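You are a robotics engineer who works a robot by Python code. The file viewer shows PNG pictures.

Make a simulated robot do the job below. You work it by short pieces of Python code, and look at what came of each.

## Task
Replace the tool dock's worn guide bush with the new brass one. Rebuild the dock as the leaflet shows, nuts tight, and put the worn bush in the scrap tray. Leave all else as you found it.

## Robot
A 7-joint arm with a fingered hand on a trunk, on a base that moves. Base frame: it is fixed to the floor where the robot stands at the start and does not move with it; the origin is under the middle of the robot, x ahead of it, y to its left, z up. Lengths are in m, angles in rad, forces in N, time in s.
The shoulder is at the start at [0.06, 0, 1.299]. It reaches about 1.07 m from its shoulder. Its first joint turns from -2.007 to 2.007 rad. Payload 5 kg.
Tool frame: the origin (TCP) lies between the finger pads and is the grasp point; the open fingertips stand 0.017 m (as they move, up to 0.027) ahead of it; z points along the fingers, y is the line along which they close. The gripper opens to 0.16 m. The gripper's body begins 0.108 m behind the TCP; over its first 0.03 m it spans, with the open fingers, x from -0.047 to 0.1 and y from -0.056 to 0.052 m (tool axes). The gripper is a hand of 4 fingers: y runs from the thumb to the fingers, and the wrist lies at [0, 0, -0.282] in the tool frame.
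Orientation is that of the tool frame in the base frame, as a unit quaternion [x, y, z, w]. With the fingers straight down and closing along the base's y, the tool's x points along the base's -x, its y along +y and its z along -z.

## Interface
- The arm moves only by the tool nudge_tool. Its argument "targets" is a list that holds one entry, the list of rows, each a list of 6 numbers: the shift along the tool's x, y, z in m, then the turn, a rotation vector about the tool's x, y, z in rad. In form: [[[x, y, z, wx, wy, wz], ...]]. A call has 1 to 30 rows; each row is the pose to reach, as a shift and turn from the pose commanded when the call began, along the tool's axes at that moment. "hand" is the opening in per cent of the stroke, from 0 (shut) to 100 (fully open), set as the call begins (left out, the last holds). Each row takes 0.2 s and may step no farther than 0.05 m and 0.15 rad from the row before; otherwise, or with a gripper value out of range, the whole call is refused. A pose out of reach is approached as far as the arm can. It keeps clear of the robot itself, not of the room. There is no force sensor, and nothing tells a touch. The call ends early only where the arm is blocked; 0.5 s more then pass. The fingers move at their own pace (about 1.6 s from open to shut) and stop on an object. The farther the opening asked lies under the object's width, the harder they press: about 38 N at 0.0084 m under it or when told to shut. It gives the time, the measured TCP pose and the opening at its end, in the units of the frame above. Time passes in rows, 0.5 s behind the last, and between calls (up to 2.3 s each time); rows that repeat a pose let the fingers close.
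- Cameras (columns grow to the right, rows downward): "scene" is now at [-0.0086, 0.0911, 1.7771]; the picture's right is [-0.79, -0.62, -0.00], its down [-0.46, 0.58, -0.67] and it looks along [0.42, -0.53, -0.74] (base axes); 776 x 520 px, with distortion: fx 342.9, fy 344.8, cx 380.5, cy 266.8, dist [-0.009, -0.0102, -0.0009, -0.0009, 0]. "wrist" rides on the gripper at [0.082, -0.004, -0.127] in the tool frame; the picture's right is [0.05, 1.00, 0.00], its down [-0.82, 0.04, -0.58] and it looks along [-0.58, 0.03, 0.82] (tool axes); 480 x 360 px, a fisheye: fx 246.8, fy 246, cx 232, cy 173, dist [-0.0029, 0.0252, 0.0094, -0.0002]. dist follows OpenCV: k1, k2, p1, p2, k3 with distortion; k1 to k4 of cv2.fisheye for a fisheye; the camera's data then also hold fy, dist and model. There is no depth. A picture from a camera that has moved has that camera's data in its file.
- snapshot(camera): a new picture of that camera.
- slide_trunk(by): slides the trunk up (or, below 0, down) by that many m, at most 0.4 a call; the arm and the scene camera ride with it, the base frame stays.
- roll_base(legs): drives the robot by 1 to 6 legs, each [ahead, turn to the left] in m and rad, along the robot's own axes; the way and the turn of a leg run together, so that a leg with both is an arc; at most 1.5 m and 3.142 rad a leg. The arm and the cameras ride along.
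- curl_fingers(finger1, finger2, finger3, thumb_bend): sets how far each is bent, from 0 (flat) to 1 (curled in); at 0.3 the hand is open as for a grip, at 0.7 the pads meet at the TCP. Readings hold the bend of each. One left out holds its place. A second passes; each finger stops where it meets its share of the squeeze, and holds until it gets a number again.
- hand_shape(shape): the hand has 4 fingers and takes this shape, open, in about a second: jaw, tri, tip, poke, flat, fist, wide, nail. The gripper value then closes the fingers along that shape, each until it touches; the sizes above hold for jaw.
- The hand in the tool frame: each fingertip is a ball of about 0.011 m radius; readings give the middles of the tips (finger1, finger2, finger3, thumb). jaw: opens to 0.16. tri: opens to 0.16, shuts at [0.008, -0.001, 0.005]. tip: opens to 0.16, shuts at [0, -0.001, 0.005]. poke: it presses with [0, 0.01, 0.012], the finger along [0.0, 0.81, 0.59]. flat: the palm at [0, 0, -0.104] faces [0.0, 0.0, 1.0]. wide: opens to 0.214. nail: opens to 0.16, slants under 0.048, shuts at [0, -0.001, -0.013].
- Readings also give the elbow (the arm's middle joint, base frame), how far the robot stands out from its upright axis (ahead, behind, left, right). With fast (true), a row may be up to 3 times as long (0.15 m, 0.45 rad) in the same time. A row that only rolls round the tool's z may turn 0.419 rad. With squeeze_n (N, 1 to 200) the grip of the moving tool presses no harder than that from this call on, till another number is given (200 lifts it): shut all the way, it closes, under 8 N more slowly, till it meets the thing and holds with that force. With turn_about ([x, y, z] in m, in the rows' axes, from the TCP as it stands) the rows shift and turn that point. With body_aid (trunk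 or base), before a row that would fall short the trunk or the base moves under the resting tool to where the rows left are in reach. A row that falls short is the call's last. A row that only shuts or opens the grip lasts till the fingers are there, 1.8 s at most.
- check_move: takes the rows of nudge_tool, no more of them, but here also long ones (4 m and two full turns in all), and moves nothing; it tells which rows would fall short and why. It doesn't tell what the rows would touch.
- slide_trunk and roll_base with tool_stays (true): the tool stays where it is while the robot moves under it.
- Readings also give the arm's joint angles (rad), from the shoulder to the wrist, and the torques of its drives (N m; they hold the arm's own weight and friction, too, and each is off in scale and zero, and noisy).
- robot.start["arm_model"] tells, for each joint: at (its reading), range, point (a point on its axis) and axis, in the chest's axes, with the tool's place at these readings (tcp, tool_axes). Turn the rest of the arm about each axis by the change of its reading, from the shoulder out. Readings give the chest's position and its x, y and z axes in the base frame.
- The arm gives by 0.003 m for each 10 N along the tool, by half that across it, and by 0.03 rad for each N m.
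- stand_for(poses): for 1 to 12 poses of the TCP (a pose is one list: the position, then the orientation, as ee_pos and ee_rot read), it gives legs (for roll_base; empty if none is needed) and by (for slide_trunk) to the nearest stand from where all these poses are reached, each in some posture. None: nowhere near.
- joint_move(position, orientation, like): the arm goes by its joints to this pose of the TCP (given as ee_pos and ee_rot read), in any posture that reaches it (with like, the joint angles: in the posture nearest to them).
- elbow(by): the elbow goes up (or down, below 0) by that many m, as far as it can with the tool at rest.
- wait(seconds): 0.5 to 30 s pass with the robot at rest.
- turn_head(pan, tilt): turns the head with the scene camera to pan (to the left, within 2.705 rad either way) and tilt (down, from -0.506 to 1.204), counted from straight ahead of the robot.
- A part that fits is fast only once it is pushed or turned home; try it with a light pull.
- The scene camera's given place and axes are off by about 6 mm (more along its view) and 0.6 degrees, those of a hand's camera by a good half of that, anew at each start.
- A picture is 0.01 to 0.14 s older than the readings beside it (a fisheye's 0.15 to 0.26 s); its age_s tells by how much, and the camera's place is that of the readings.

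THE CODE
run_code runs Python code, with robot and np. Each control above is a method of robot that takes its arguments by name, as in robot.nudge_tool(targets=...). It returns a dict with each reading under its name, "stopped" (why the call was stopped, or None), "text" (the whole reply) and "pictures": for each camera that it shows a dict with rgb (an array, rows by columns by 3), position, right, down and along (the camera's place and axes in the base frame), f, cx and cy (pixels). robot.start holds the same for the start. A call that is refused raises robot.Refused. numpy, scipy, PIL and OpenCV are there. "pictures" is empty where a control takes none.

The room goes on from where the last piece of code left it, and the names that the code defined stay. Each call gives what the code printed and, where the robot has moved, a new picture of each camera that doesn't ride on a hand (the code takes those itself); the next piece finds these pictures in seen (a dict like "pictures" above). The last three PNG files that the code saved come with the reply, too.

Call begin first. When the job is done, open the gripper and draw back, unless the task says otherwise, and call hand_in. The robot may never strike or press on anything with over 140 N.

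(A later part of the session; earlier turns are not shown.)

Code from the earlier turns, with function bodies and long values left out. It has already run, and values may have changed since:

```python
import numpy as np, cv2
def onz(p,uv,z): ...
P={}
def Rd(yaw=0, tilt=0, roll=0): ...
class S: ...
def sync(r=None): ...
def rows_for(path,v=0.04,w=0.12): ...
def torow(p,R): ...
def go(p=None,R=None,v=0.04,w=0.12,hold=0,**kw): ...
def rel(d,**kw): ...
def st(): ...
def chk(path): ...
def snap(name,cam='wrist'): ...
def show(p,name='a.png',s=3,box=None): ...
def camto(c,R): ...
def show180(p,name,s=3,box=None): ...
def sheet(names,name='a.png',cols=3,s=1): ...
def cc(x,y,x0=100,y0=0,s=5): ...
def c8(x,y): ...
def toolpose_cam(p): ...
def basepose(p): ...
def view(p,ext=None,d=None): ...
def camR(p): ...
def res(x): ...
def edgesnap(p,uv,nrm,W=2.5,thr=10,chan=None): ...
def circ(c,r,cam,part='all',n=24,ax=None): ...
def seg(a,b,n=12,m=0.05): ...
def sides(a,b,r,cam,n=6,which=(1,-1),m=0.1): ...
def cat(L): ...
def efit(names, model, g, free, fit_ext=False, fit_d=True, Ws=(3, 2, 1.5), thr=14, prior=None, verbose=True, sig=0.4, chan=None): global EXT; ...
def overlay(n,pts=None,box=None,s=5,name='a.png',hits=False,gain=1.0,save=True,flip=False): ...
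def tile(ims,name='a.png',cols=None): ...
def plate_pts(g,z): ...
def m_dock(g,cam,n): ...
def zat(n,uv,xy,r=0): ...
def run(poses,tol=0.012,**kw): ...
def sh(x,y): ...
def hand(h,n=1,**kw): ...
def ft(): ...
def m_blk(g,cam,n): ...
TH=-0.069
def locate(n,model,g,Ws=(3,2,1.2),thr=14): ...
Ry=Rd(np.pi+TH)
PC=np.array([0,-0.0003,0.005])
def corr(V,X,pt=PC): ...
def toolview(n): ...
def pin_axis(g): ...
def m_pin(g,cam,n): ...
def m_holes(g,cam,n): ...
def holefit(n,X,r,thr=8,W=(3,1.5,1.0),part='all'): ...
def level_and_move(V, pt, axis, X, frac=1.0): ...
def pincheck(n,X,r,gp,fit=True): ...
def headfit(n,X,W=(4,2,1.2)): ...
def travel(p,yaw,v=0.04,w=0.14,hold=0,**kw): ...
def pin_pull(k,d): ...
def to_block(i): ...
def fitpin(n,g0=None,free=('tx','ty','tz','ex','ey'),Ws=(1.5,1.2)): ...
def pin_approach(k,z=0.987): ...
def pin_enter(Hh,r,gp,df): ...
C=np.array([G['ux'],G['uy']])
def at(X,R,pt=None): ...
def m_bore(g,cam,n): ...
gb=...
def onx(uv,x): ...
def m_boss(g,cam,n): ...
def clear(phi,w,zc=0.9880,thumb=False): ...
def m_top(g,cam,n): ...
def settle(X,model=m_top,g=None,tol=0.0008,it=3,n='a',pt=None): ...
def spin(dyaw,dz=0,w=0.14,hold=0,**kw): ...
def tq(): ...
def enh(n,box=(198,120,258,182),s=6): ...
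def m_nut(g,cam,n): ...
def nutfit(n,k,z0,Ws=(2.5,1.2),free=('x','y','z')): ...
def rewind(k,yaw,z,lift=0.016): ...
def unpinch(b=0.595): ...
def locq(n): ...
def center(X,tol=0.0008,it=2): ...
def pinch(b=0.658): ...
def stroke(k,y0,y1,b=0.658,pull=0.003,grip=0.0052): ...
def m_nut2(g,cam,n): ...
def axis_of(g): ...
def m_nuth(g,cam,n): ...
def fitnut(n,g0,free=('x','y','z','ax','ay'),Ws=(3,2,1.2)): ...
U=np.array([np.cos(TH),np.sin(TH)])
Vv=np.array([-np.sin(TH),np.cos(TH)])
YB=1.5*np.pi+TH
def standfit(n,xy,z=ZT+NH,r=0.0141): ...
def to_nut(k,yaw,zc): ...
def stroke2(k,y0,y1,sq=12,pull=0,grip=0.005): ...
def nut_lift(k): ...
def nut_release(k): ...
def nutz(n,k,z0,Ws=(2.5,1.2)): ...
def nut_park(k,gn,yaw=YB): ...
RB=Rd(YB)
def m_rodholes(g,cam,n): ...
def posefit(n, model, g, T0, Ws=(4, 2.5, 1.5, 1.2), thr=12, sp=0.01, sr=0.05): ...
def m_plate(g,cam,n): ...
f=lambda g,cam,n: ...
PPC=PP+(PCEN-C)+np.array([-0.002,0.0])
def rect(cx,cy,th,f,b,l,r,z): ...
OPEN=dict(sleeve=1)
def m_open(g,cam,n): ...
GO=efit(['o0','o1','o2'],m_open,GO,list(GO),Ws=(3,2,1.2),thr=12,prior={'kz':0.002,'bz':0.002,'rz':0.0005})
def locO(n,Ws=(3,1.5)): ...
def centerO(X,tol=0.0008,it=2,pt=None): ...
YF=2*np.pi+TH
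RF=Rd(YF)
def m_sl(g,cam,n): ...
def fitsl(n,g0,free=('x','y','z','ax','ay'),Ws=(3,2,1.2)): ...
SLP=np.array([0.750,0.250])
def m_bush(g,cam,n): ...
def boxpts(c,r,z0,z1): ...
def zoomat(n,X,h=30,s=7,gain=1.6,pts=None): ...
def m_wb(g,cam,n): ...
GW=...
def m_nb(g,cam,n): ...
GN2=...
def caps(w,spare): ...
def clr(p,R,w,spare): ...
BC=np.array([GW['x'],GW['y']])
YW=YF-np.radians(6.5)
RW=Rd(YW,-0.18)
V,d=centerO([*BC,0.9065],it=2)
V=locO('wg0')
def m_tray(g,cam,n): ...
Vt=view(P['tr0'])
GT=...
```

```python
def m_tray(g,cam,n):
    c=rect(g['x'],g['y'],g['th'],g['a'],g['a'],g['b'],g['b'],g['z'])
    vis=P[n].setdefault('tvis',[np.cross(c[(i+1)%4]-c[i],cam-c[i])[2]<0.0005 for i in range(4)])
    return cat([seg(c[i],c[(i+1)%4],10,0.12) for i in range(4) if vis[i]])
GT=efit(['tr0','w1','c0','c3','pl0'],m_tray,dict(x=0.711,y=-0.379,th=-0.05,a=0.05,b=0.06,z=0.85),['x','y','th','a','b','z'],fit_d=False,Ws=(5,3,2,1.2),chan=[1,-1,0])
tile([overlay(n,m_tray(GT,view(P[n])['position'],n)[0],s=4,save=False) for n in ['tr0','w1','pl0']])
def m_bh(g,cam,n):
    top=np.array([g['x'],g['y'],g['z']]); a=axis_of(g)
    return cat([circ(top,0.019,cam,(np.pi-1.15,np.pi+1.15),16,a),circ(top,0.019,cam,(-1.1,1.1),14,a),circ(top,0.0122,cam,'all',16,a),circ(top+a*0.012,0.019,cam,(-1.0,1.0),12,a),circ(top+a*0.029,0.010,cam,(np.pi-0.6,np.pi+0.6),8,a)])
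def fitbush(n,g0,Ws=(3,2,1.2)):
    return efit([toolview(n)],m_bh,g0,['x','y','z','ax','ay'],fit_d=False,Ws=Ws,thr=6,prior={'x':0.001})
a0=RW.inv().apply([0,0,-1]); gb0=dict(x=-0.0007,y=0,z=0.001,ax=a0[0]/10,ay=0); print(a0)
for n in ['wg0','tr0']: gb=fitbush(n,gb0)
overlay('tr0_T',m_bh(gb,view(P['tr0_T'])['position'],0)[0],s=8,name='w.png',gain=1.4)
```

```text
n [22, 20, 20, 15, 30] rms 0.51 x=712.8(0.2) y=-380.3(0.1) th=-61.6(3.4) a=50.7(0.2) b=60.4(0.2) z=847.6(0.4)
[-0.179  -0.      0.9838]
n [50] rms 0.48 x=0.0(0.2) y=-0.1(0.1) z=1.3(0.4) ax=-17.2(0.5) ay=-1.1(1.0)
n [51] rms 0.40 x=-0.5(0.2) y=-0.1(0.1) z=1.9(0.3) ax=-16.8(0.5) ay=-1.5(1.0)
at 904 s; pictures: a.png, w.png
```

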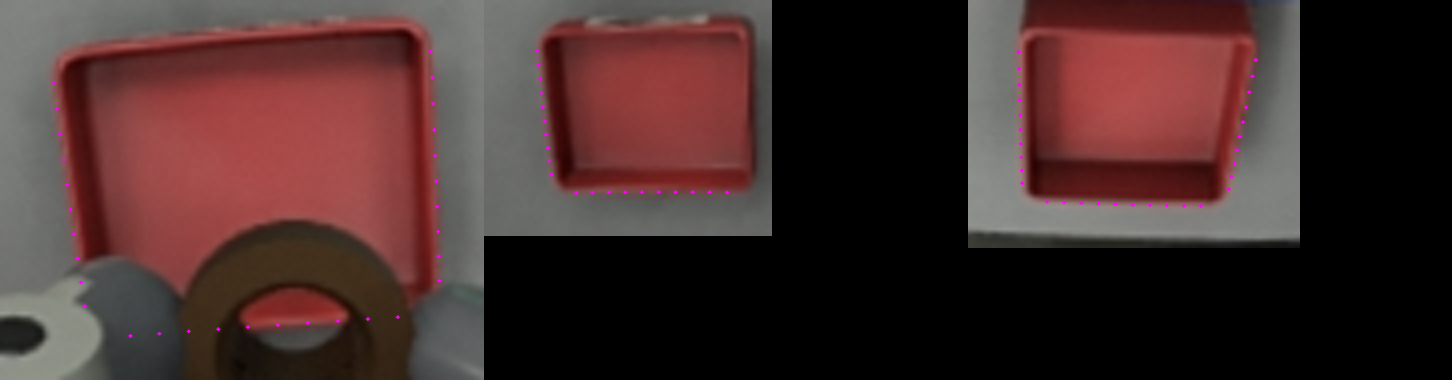

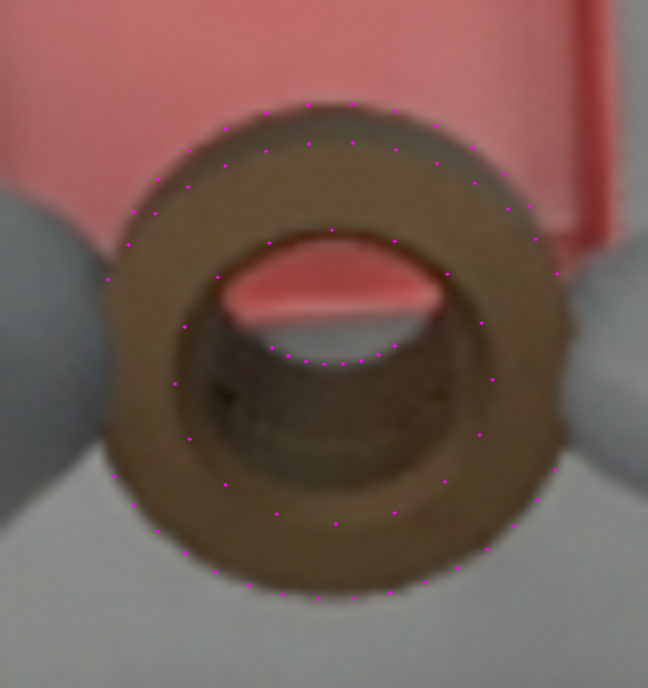

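```python
TR=np.array([GT['x'],GT['y']]); a=axis_of(gb); bot=np.array([gb['x'],gb['y'],gb['z']])+a*0.029
R=Rd(YF,-0.17); go(at([*TR,0.90],R,bot),R,v=0.02,w=0.05); S.yaw=YF
go(at([*TR,0.83],R,bot),v=0.008,hold=4); snap('a'); V=view(P['a']); b=V['tp']+V['tR'].apply(bot); print(b); tq()
rel([0,0,0.8245-b[2]],v=0.002,hold=2); tq(); st()
rel([0,0,-0.0015],v=0.002,hold=2); tq(); st(); snap('b')
hand(29,n=3); snap('c'); rel([0,0,0.05],v=0.008,hold=3); snap('tr1')
tile([overlay(n,None,s=2,box=(110,40,350,260),save=False,gain=1.3) for n in ['b','c','tr1']])
```

```text
[ 0.7118 -0.3803  0.832 ]
tq [-0.23, -32.5, 2.71, -7.89, -0.09, 0.19, 0.09]
tq [-1.75, -29.9, 3.15, -7.5, -0.1, 0.37, 0.15]
t 909.8 p [ 0.7125 -0.3803  0.8554] err mm [-0.2 -0.5  1.9] rot err [ 0.002 -0.004  0.001] w 0.0342 q [0.819, 1.124, 0.185, 1.407, -0.639, 0.916, -2.248]
tq [-0.93, -30.07, 3.84, -7.11, 0.16, 0.28, 0.11]
t 910.5 p [ 0.7127 -0.3798  0.855 ] err mm [-0.  0.  3.] rot err [ 0.002 -0.004  0.001] w 0.0346 q [0.817, 1.124, 0.185, 1.407, -0.639, 0.915, -2.244]
at 915 s; pictures: scene, a.png
```

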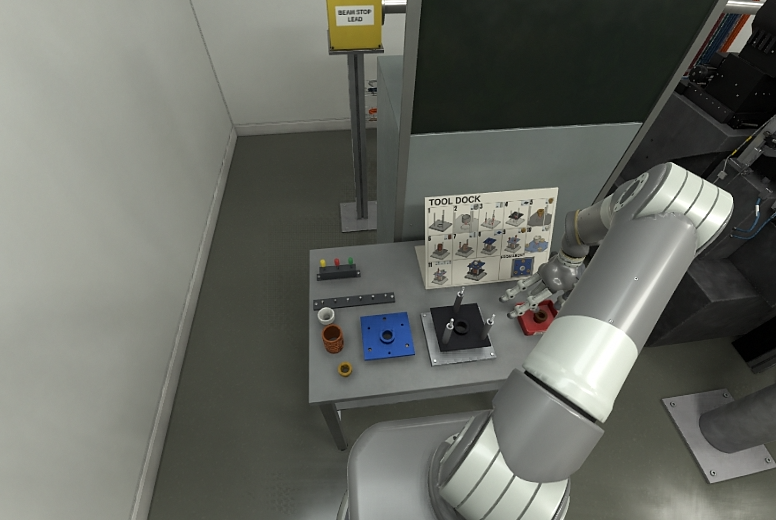

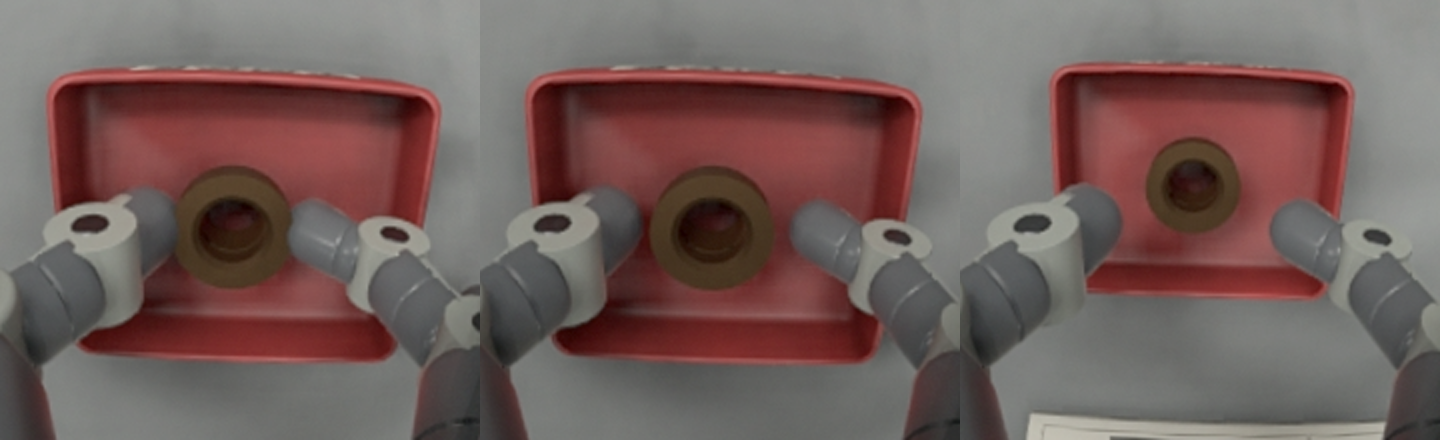

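```python
NB=np.array([GN2['x'],GN2['y']])
def clr2(p,R,w,spare):
    Cp=caps(w,spare); X=(np.array(p)+R.apply(Cp[:,:3]*1e-3))*1e3
    dh=np.linalg.norm(X[:,:2]-SLP*1e3,axis=1); m1=np.min(np.hypot(np.maximum(dh-28,0),np.maximum(X[:,2]-896,0))-Cp[:,3])
    q=X[:,:2]-PPC*1e3; du=np.maximum(abs(q@U)-69,0); dv=np.maximum(abs(q@Vv)-72,0); m2=np.min(np.sqrt(du**2+dv**2+np.maximum(X[:,2]-846,0)**2)-Cp[:,3])
    return round(m1,1),round(m2,1)
for y in (350,365,380,395):
    R=Rd(np.radians(y),-0.18); p=at([*NB,0.8445],R); print(y,np.min([clr2(p,R,w,s) for w in (32,52) for s in (0,1)],0))
YN=np.radians(375); RN=Rd(YN,-0.18)
rel([0,0,0.17],hand=33); go(at([*BC,1.06],RW),RW,hold=4); snap('empty'); V=locO('empty')
def m_seat(g,cam,n):
    return cat([circ([g['x'],g['y'],g['z']],g['ri'],cam,'all',20),circ([g['x'],g['y'],0.8816],0.0218,cam,(-1,1),10)])
go(at([*NB,1.06],RN),RN,w=0.08); S.yaw=YN; go(at([*NB,0.88],RN),v=0.02,hold=4); snap('a')
g=efit(['a'],m_bush,dict(x=NB[0],y=NB[1],z=0.849,ro=0.019,ri=0.0122),['x','y','z'],fit_d=False,Ws=(3,2,1.2),thr=6,prior={'z':0.0005}); V=view(P['a']); print(corr(V,[g['x'],g['y'],0.88],PC)*1e3)
tile([zoomat('empty',[*BC,0.89],h=35,s=8,gain=2),overlay('a',None,s=2,box=(40,20,440,300),save=False,gain=1.3)])
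```

```text
350 [12.5 15.5]
365 [29.4  7.3]
380 [44.7  5. ]
395 [35.5 10. ]
n [38] rms 0.46 x=659.2(0.2) y=226.7(0.1) z=848.9(0.4)
[-0.4489  1.7664 -0.3095]
at 924 s; pictures: scene, a.png
```

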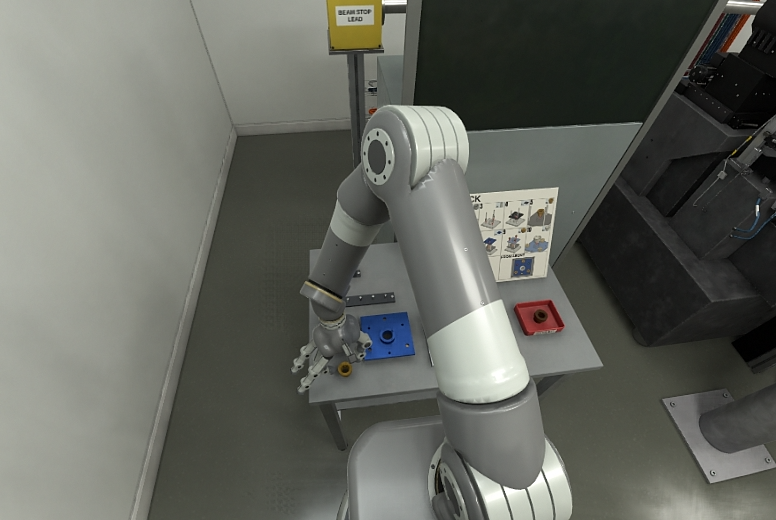

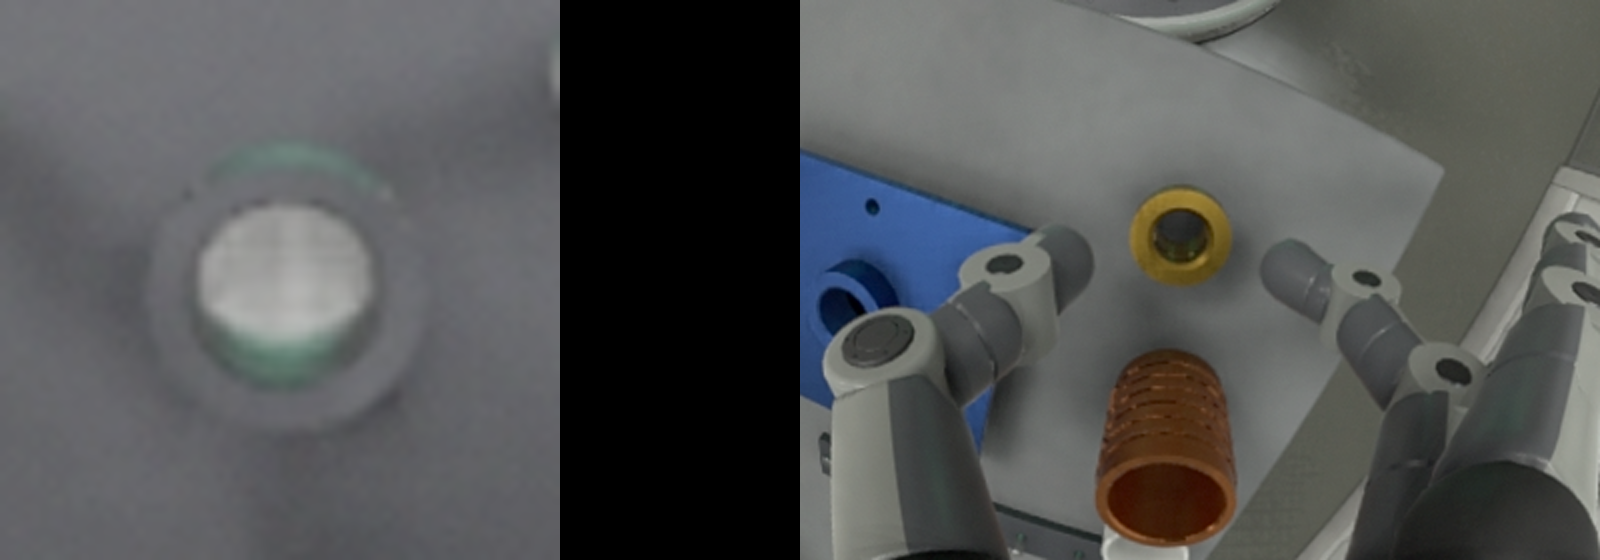

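```python
def center_on(fitf,below,tol=0.0007,it=3):
    # fitf(name)->top centre (base frame as read); brings the pinch 'below' m under it
    for i in range(it+1):
        snap('a'); X=fitf('a'); V=view(P['a']); d=corr(V,X-[0,0,below],PC); print('  left',np.round(d*1e3,1)); assert np.linalg.norm(d)<0.007
        if np.linalg.norm(d[:2])<tol and abs(d[2])<0.0009 or i==it: return V,X
        rel(d*0.75,hold=3)
def fit_nb(n):
    g=efit([n],m_bush,dict(x=NB[0],y=NB[1],z=0.849,ro=0.019,ri=0.0122),['x','y','z'],fit_d=False,Ws=(3,2,1.2),thr=6,prior={'z':0.0007},verbose=False); return np.array([g['x'],g['y'],g['z']])
rel([-0.0004,0.0015,0.845-0.88],v=0.007,hold=4); V,X=center_on(fit_nb,0.0042); print(X); tq()
hand(0,n=1,squeeze_n=12); hand(0,n=5); ft(); tq(); snap('b')
rel([0,0,0.02],v=0.004,hold=4); ft(); snap('c'); gb=fitbush('c',gb0); print(axis_of(gb))
tile([overlay(n,None,s=4,box=(165,100,295,200),save=False,gain=1.3) for n in ['a','b']]+[overlay('c_T',m_bh(gb,view(P['c_T'])['position'],0)[0],s=4,box=(165,100,295,200),save=False,gain=1.3)])
```

```text
left [ 1.1 -0.8  0.3]
  left [ 1.1  0.1 -0.7]
  left [0.2 0.1 0.7]
[0.6593 0.2269 0.849 ]
tq [-0.4, -23.95, 4.45, -3.36, 0.1, 0.22, 0.02]
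w 0.0336 bend [0.27, 0.63, 0.27, 0.61] [[30.2, 94.9, 5.5], [-0.1, 26.0, 5.5], [-29.6, 94.8, 3.9], [-0.1, -29.0, 4.2]]
tq [-0.46, -23.89, 4.71, -3.83, 0.14, 0.33, 0.11]
w 0.0336 bend [0.27, 0.63, 0.27, 0.61] [[30.2, 94.9, 5.5], [-0.1, 26.0, 5.5], [-29.6, 94.8, 3.9], [-0.1, -29.0, 4.2]]
n [61] rms 0.53 x=0.2(0.2) y=0.1(0.1) z=0.4(0.3) ax=-17.9(0.4) ay=-2.2(0.9)
[-0.1791 -0.0215  0.9836]
at 932 s; pictures: scene, a.png
```

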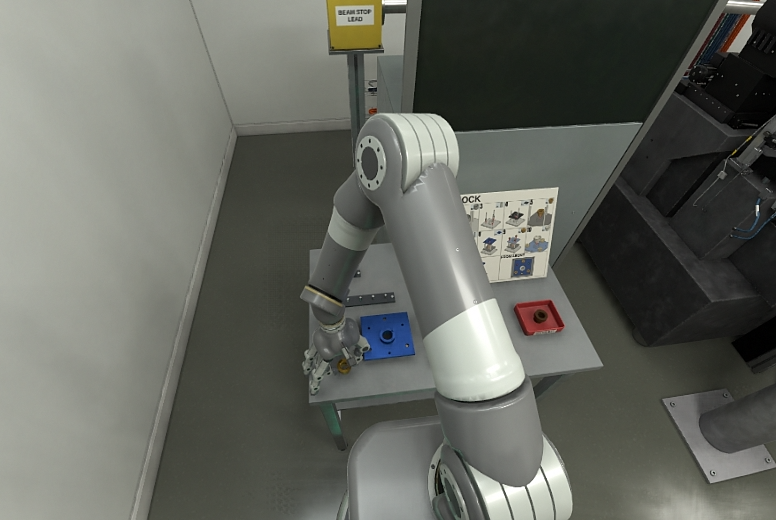

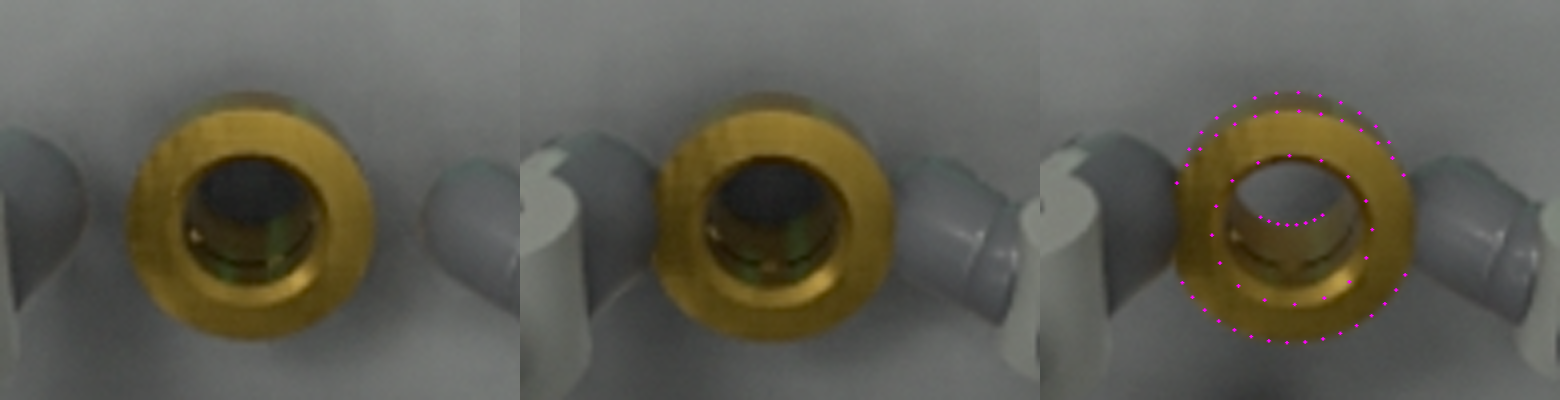

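```python
rel([0,0,0.20],v=0.02); go(at([*BC,1.07],RW),RW,v=0.025,w=0.06); S.yaw=YW
go(at([*BC,1.0],RW),v=0.015,hold=4); snap('c'); gb=fitbush('c',gb); a=axis_of(gb); bot=np.array([gb['x'],gb['y'],gb['z']])+a*0.029; V=locO('c'); print(V['tR'].apply(a))
SEAT=np.array([0.7007,-0.1135])
d=corr(V,[*SEAT,0.925],bot); print(d); rel(d,v=0.01,hold=4); V,d=centerO([*SEAT,0.925],it=1,pt=bot); tq()
rel([0,0,-0.0225],v=0.005,hold=4); V,d=centerO([*SEAT,0.9025],tol=0.0005,it=3,pt=bot); tq(); st()
gb=fitbush('a',gb); print(clr(V['tp'],V['tR'],34,1))
overlay('a',np.vstack([m_open(GO,V['position'],'a')[0],circ([*SEAT,0.8816],0.0218,V['position'],(-1.2,1.2),12)[0]]),s=4,box=(90,30,380,250),gain=1.6)
```

```text
n [58] rms 0.63 x=0.7(0.2) y=0.2(0.1) z=-0.9(0.4) ax=-16.9(0.7) ay=-2.6(1.4)
[-0.0154 -0.0267 -0.9995]
[ 0.0008 -0.0001 -0.0543]
left [0.3 0.5 1. ] hits 119
tq [-0.4, -23.57, 3.48, -6.67, 0.03, 0.41, 0.16]
left [-0.2  0.   1. ] hits 113
tq [0.64, -25.88, 3.28, -5.41, 0.02, 0.34, 0.23]
t 945.3 p [ 0.7025 -0.112   0.9284] err mm [-0.7 -0.6 -0.1] rot err [-0.002  0.001  0.004] w 0.0336 q [0.529, 0.75, 0.269, 2.025, -0.583, 0.698, -1.613]
n [53] rms 0.54 x=1.1(0.2) y=-0.5(0.1) z=-1.8(0.4) ax=-16.9(0.4) ay=-0.6(0.9)
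[np.float64(7.6), np.float64(9.2), np.float64(24.2)]
at 945 s; pictures: scene, a.png
```

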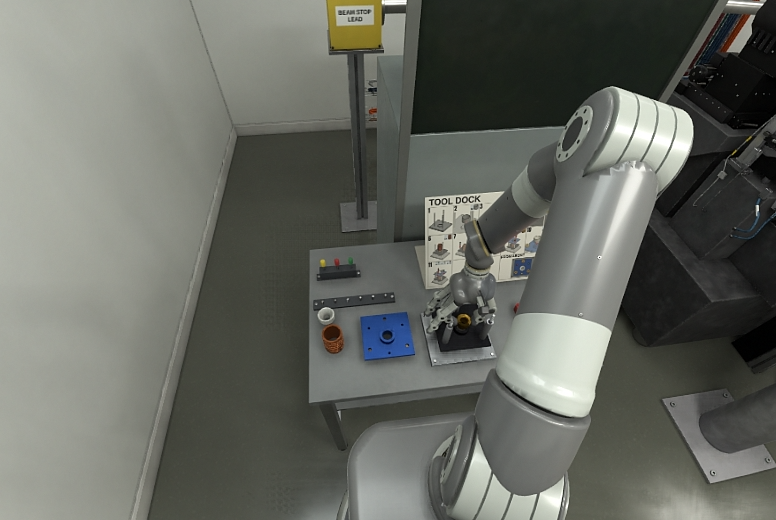

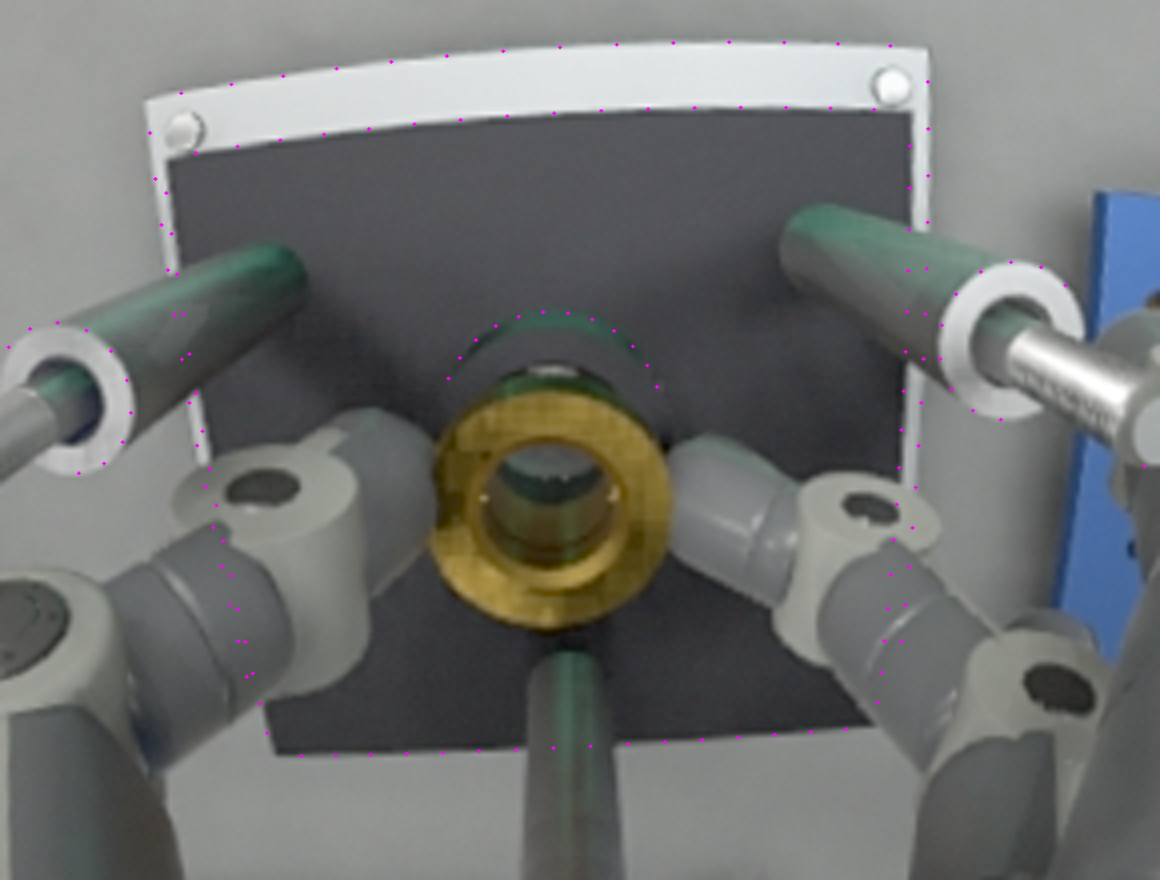

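```python
gb=dict(x=0.0002,y=-0.0001,z=0.0005,ax=-0.0175,ay=-0.0012); a=axis_of(gb); bot=np.array([gb['x'],gb['y'],gb['z']])+a*0.029
d=corr(V,[*SEAT,0.8985],bot); print(d*1e3)
rel([d[0]*0.8,d[1]*0.8,0],hold=2)
for i in range(3):
    rel([0,0,-0.004],v=0.0015,hold=2); snap('n%d'%i); V=locO('n%d'%i); print(np.round(corr(V,[*SEAT,0.8813],bot)*1e3,1)); tq()
tile([overlay('n%d'%i,None,s=4,box=(165,90,295,200),save=False,gain=1.5) for i in range(3)])
```

```text
[-0.6149 -0.0259 -1.5376]
[  0.4   0.8 -14.5]
tq [0.63, -24.28, 2.79, -5.44, -0.22, 0.51, 0.03]
[ -0.3   0.7 -10.6]
tq [-0.27, -24.45, 3.85, -4.94, -0.01, 0.32, 0.14]
[-0.5  0.1 -7.5]
tq [-0.37, -24.07, 3.37, -5.01, 0.13, 0.38, 0.11]
at 949 s; pictures: scene, a.png
```

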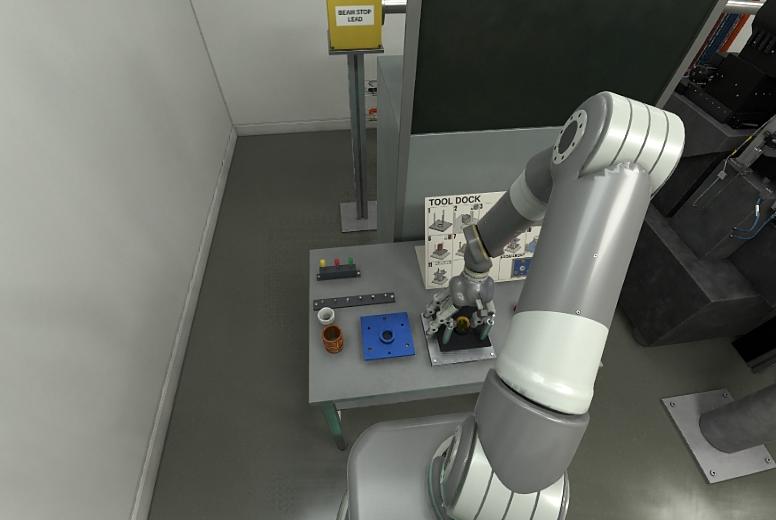

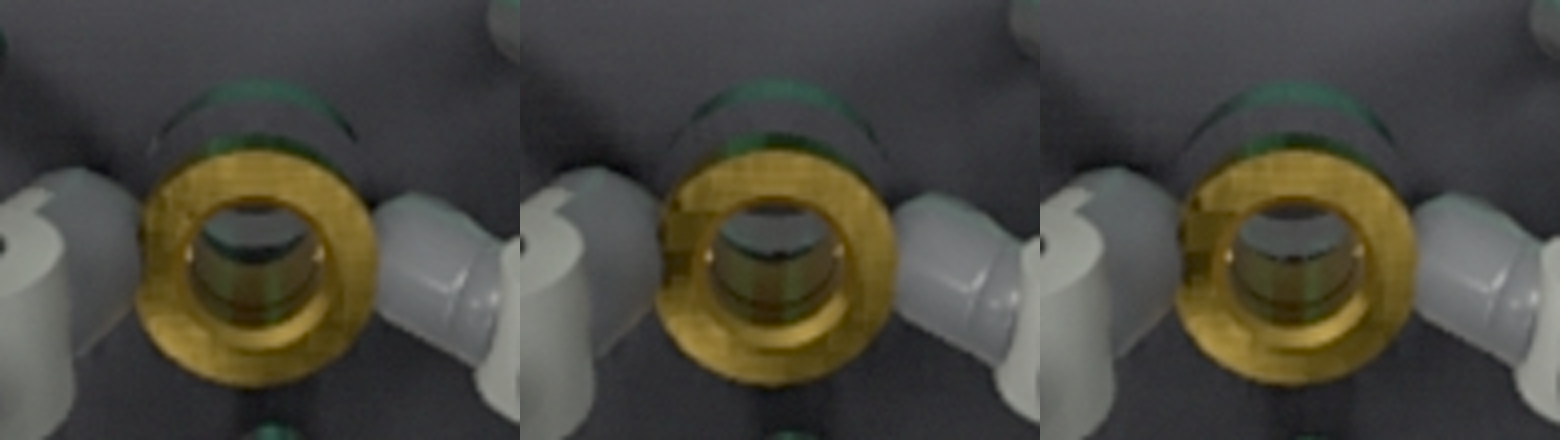

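```python
for dz in (0.004,0.0025,0.0015):
    rel([0,0,-dz],v=0.0015,hold=2); snap('n0'); V=locO('n0'); print(np.round(corr(V,[*SEAT,0.8813],bot)*1e3,1)); tq()
hand(33,n=4); snap('n1'); locO('n1')
rel([0,0,0.03],v=0.006); rel([0,0,0.095],v=0.015,hold=3)
travel(at([*C,1.03],RF),YF,hold=4); snap('nw2'); locO('nw2')
travel(at([*C,1.03],RB),YB,hold=4); snap('nw1'); locO('nw1')
travel(at([*C,1.03],Ry),np.pi+TH,hold=4); snap('nw0'); locO('nw0')
GW2=efit(['nw0','nw1','nw2'],m_wb,GW,['x','y','z','ro','ri'],fit_d=False,Ws=(3,2,1.2),thr=6)
tile([zoomat(n,[*C,0.90],gain=1.6) for n in ['nw0','nw1','nw2','wb0','wb1','wb2']],cols=3)
```

```text
[-0.6  0.3 -3.1]
tq [0.18, -25.07, 4.2, -5.55, -0.09, 0.38, 0.1]
[-0.6  0.1 -0.9]
tq [-0.65, -25.48, 3.93, -5.05, 0.1, 0.36, 0.07]
[-0.3  0.   0.4]
tq [0.03, -23.37, 3.24, -5.13, 0.11, 0.35, 0.1]
n [49, 46, 45] rms 0.38 x=700.7(0.1) y=-112.8(0.1) z=910.2(0.3) ro=19.1(0.1) ri=12.2(0.1)
at 966 s; pictures: scene, a.png
```

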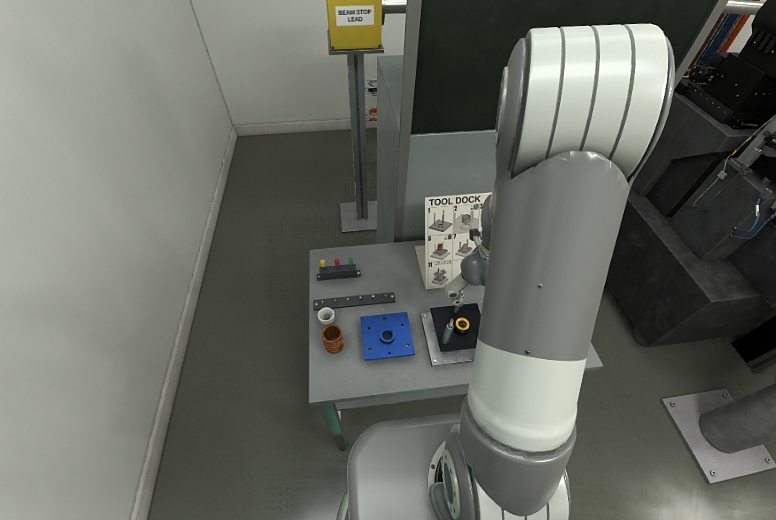

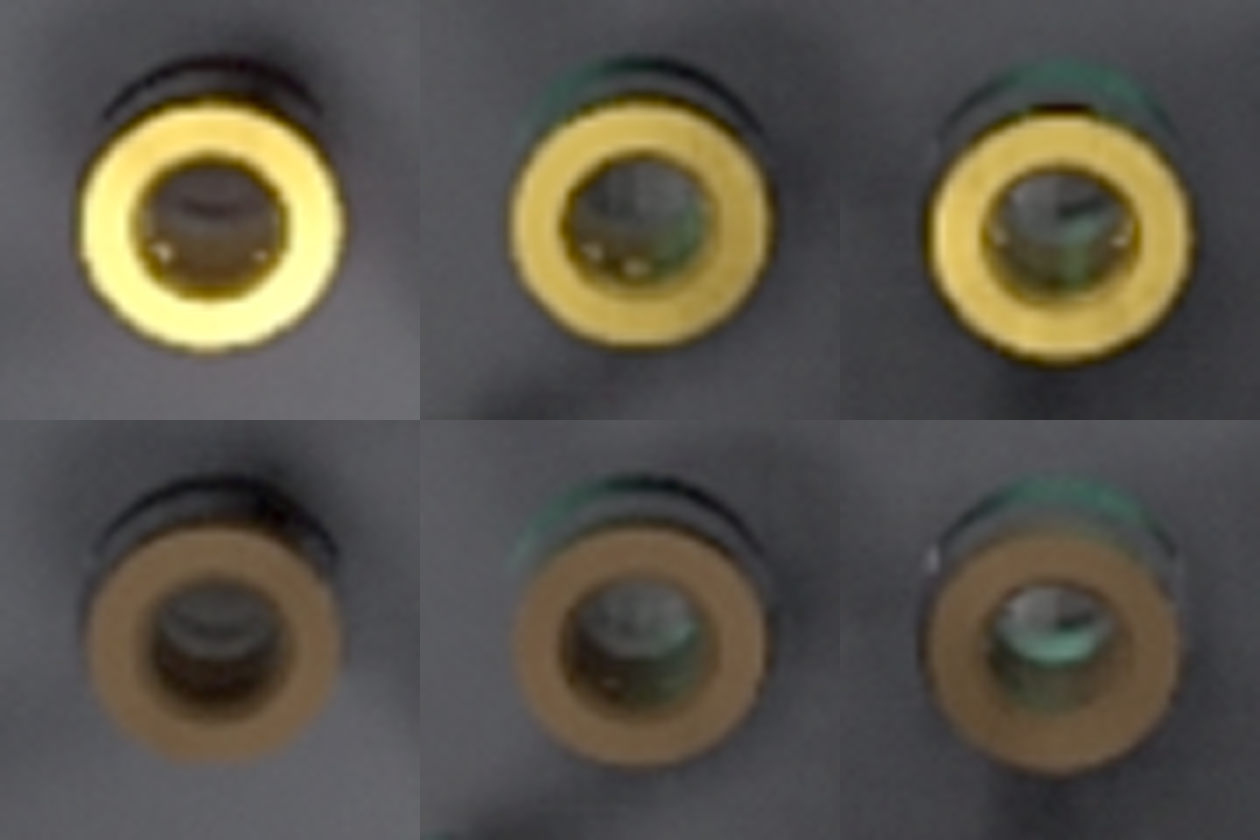

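```python
def m_slw(g,cam,n):
    c=np.array([g['x'],g['y'],g['z']])
    return cat([circ(c,0.0278,cam,(np.pi-1.4,np.pi+1.4),16),circ(c,0.0232,cam,'all',24),circ(c-[0,0,0.075],0.0278,cam,(-1.1,1.1),12)])
SLX=np.array([*SLP,0.8957])
def fit_sl(n):
    g=efit([n],m_slw,dict(x=SLX[0],y=SLX[1],z=0.8957),['x','y','z'],fit_d=False,Ws=(4,2,1.2),thr=6,prior={'z':0.0005},verbose=False); SLX[:]=g['x'],g['y'],g['z']; return SLX.copy()
rel([0,0,0.03],hand=46); travel(at([*SLP,1.06],RF),YF); go(at([*SLP,0.925],RF),v=0.02,hold=4); snap('a'); X=fit_sl('a'); print(X); V=view(P['a'])
d=corr(V,X-[0,0,0.0115],PC); print(d); rel(d,v=0.008,hold=4); V,X=center_on(fit_sl,0.0115); print(X); tq()
hand(0,n=1,squeeze_n=16); hand(0,n=6); ft(); tq(); snap('b')
rel([0,0,0.02],v=0.004,hold=4); ft(); snap('c'); gsl=fitsl('c',dict(x=-0.001,y=0,z=-0.0065,ax=0,ay=0,rb=0.0278)); print(axis_of(gsl))
tile([overlay('a',m_slw(dict(zip('xyz',X)),V['position'],0)[0],s=4,box=(165,70,295,215),save=False,gain=1.3),overlay('b',None,s=4,box=(165,70,295,215),save=False,gain=1.3),overlay('c_T',m_sl(gsl,view(P['c_T'])['position'],0)[0],s=4,box=(165,70,295,215),save=False,gain=1.3)])
```

```text
[0.7482 0.2493 0.8945]
[ 0.0005  0.0002 -0.0423]
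  left [-0.3 -1.7 -1.8]
  left [-0.3  0.1  1.1]
  left [-0.2 -0.1  0.9]
  left [-0.3  0.8 -0.7]
[0.7487 0.2491 0.8944]
tq [0.05, -25.23, 3.38, -5.63, 0.02, -0.01, 0.15]
w 0.0486 bend [0.26, 0.58, 0.26, 0.58] [[30.6, 95.7, 4.1], [-0.1, 35.4, 6.9], [-30.2, 96.0, 5.1], [0.3, -36.7, 4.0]]
tq [-2.17, -26.98, 3.74, -6.22, 0.08, -0.17, 0.13]
w 0.0486 bend [0.26, 0.58, 0.26, 0.58] [[30.6, 95.7, 4.1], [-0.1, 35.4, 6.9], [-30.4, 94.7, 4.2], [0.3, -36.7, 4.0]]
n [50] rms 0.74 x=-0.3(0.2) y=0.2(0.1) z=-4.8(0.3) ax=0.2(0.3) ay=0.4(0.3)
[0.002  0.0039 1.    ]
at 985 s; pictures: scene, a.png
```

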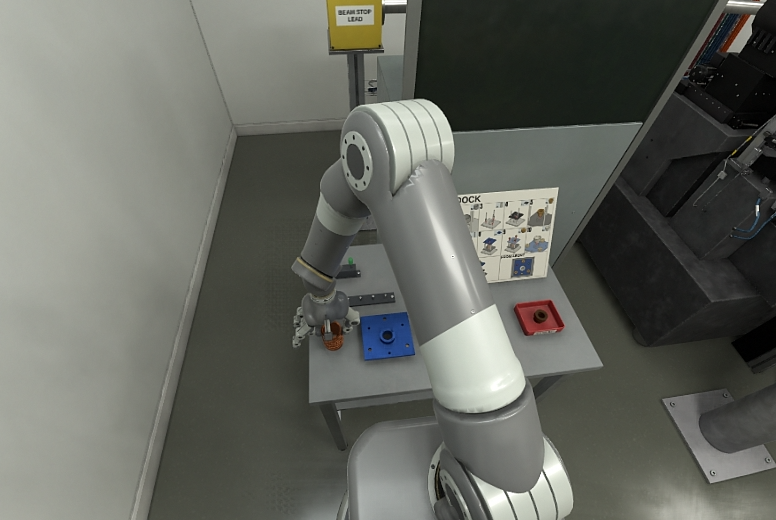

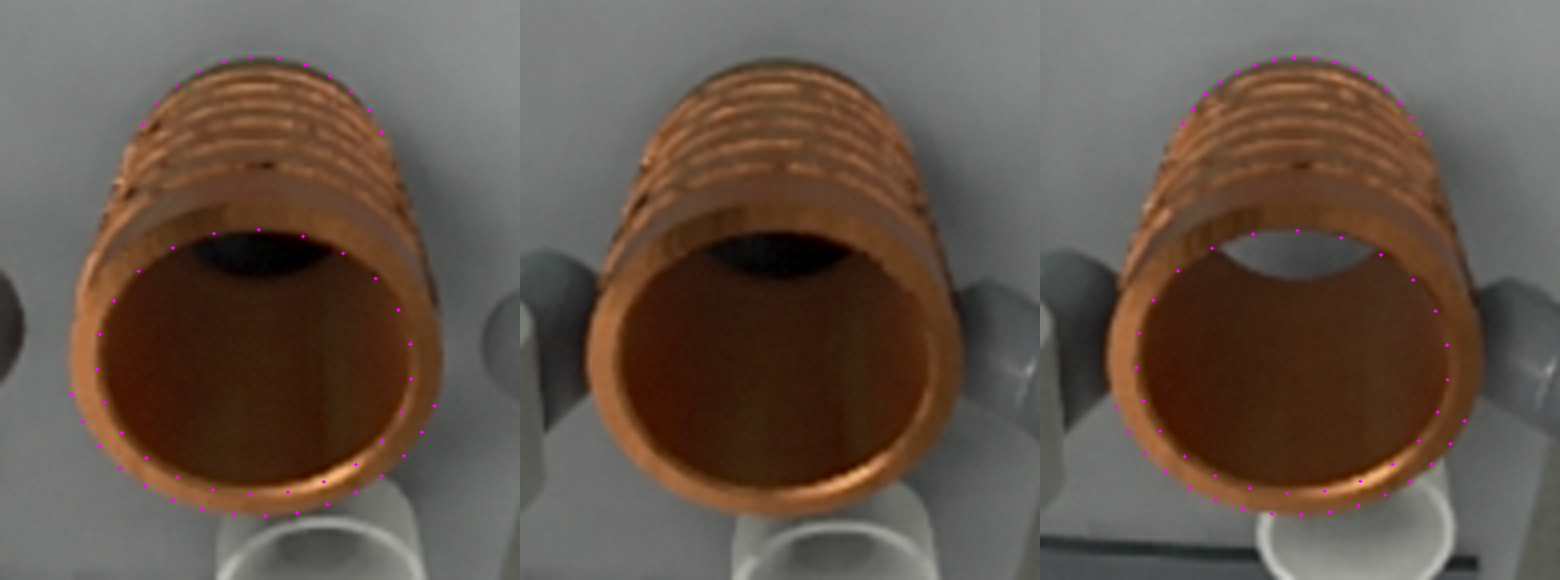

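```python
def m_sl2(g,cam,n):
    top=np.array([g['x'],g['y'],g['z']]); a=axis_of(g)
    return cat([circ(top,g['ro'],cam,(np.pi-1.3,np.pi+1.3),16,a),circ(top,g['ri'],cam,(-1.5,1.5),14,a),circ(top+a*0.075,g['rb'],cam,(-1.1,1.1),16,a),circ(top+a*0.075,g['rbi'],cam,(np.pi-0.6,np.pi+0.6),10,a)])
Vb=view(P['b']); zt=Vb['tp'][2]-0.8953; print(zt)
g2=dict(x=0,y=0,z=zt,ax=0,ay=0,ro=0.0275,ri=0.023,rb=0.0275,rbi=0.023)
g2=efit([toolview('c')],m_sl2,g2,['x','y','ay','ro','ri','rb','rbi'],fit_d=False,Ws=(2,1.2),thr=8)
rel([0,0,0.19],v=0.02); travel(at([*SEAT,S.cp[2]-0.005],RF),YF,v=0.025,hold=3)
snap('c'); g3=efit([toolview('c')],m_sl2,g2,['x','y','ax','ay'],fit_d=False,Ws=(2,1.2),thr=8)
a=axis_of(g3); bot=np.array([g3['x'],g3['y'],g3['z']])+a*0.075; print(bot)
rel([0,0,0.94+0.075+zt-S.cp[2]],v=0.015,hold=4); snap('a'); V=locO('a'); print(V['tR'].apply(a)); 
p,R=level_and_move(V,bot,a,[*SEAT,0.918]); go(p,R,v=0.006,hold=4); V,d=centerO([*SEAT,0.918],it=2,pt=bot); tq()
rel([0,0,-0.016],v=0.004,hold=4); V,d=centerO([*SEAT,0.902],tol=0.0005,it=3,pt=bot); tq()
tile([overlay('c_T',m_sl2(g3,view(P['c_T'])['position'],0)[0],s=4,box=(165,70,295,215),save=False,gain=1.3),overlay('a',m_open(GO,V['position'],'a')[0],s=3,box=(90,10,380,250),gain=1.6,save=False)])
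```

```text
-0.006455594387336117
n [51] rms 0.56 x=0.3(0.2) y=0.7(0.1) ay=-0.5(0.3) ro=27.1(0.2) ri=23.7(0.2) rb=27.8(0.2) rbi=23.0(0.3)
n [46] rms 0.56 x=0.3(0.1) y=0.8(0.1) ax=-0.2(0.2) ay=-0.7(0.3)
[0.0002 0.0003 0.0685]
[ 0.0014 -0.0101 -0.9999]
left [0.7 0.2 0.6] hits 110
tq [0.2, -22.4, 2.3, -6.62, 0.01, 0.08, 0.08]
left [-0.6 -0.4  0. ] hits 118
tq [0.31, -23.08, 2.29, -6.59, 0.03, 0.04, 0.18]
at 1002 s; pictures: scene, a.png
```

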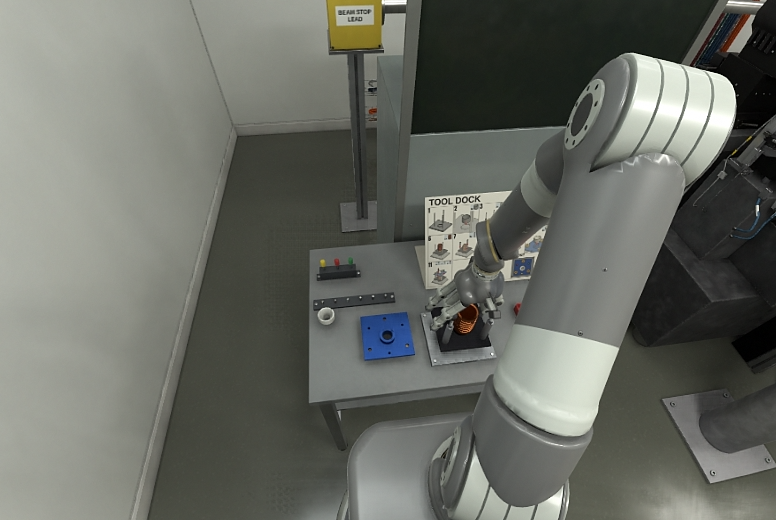

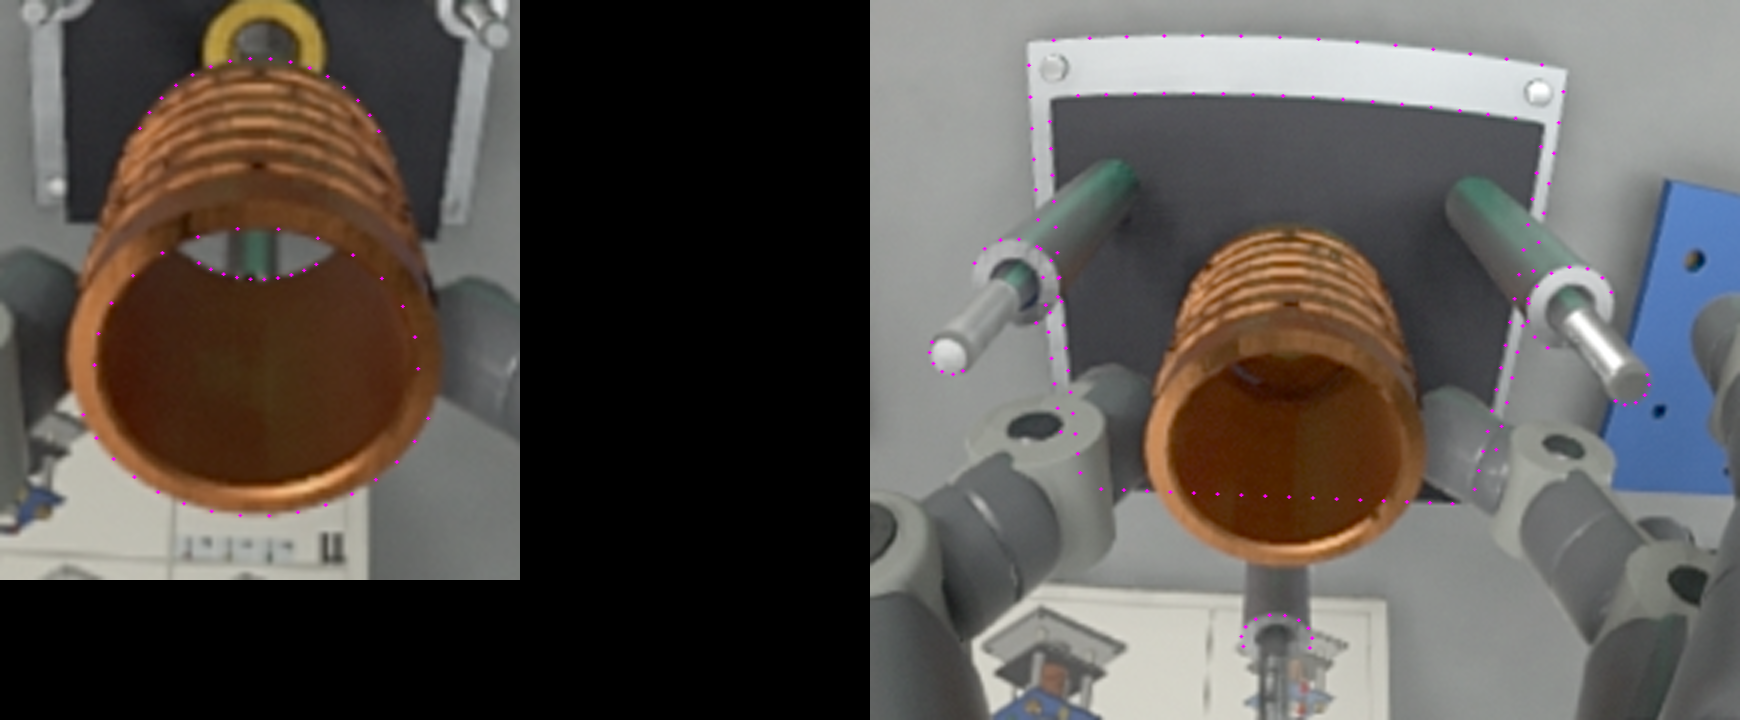

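```python
P['n3']=P['a']
rel([-0.0003,-0.0002,0])
for i in range(3):
    rel([0,0,-0.0035],v=0.0015,hold=2); snap('n%d'%i); V=locO('n%d'%i); print(np.round(corr(V,[*SEAT,0.8816],bot)*1e3,1)); tq()
    efit([toolview('n%d'%i)],m_sl2,g3,['x','y','z'],fit_d=False,Ws=(2,1.2),thr=8,prior={'x':0.0003})
tile([overlay(n,None,s=3,box=(165,70,295,215),save=False,gain=1.5) for n in ['n3','n0','n1','n2']])
```

```text
[ -0.1  -0.2 -16.1]
tq [-0.32, -23.68, 2.81, -6.29, -0.05, 0.01, 0.2]
n [34] rms 0.72 x=0.1(0.2) y=0.7(0.1) z=-5.8(0.2)
[  0.5  -0.2 -14.5]
tq [0.1, -23.35, 2.22, -6.59, 0.07, 0.0, 0.14]
n [34] rms 0.69 x=0.1(0.2) y=0.7(0.1) z=-5.9(0.2)
[  0.    0.  -11.2]
tq [-0.19, -23.37, 2.68, -6.21, -0.03, 0.08, 0.05]
n [35] rms 0.73 x=0.2(0.2) y=0.9(0.1) z=-6.1(0.2)
at 1005 s; pictures: scene, a.png
```

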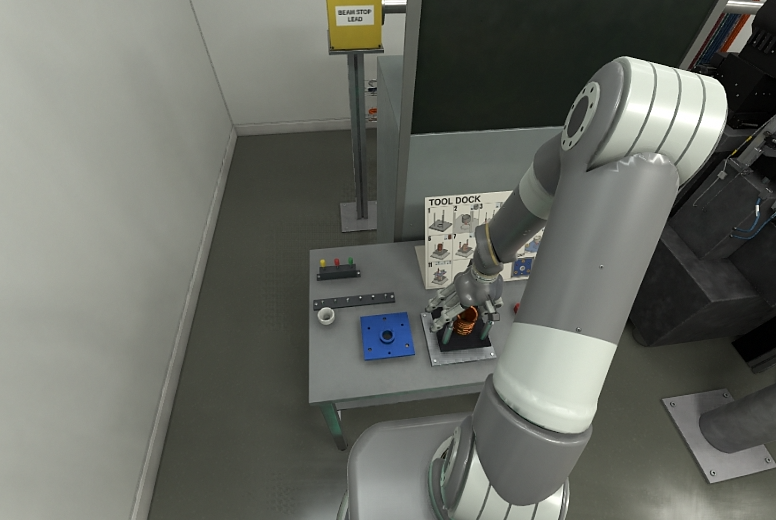

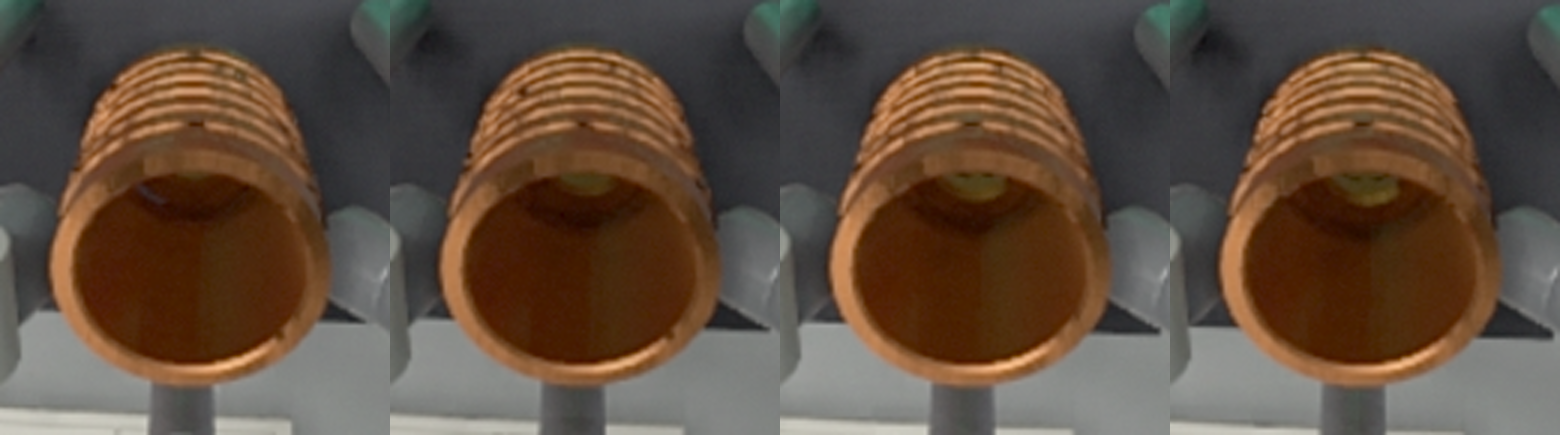

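```python
for dz in (0.006,0.003,0.002):
    rel([0,0,-dz],v=0.0015,hold=2); snap('n0'); V=locO('n0'); print(np.round(corr(V,[*SEAT,0.8816],bot)*1e3,1)); tq()
hand(45,n=4); OPEN['sleeve']=1
rel([0,0,0.03],v=0.006); rel([0,0,0.075],v=0.015,hold=3); snap('p2')
travel(at([*C,1.05],RB),YB,hold=4); snap('p0')
GO2=efit(['p0','p2'],m_open,GO,['vx','vy','vz','Rx','Ry','Lx','Ly','Bx','By','sz'],Ws=(3,2,1.2),thr=12)
tile([overlay(n,m_open(GO2,view(P[n])['position'],n)[0],s=4,box=(140,0,330,180),save=False,gain=1.4) for n in ['p0','p2']])
```

```text
[ 0.2  0.3 -4.6]
tq [0.56, -23.12, 2.1, -6.31, -0.08, 0.01, 0.16]
[ 0.4  0.4 -0.6]
tq [-1.16, -24.07, 2.51, -6.73, -0.06, -0.04, 0.14]
[ 0.1  0.1 -0.2]
tq [-0.75, -22.18, 3.04, -5.64, 0.08, 0.03, 0.08]
n [185, 179] rms 0.59 vx=699.9(0.1) vy=-113.8(0.1) vz=956.6(0.3) Rx=665.5(0.2) Ry=-164.7(0.2) Lx=672.8(0.2) Ly=-57.5(0.2) Bx=761.6(0.3) By=-117.5(0.2) sz=967.6(0.5)
at 1017 s; pictures: scene, a.png
```

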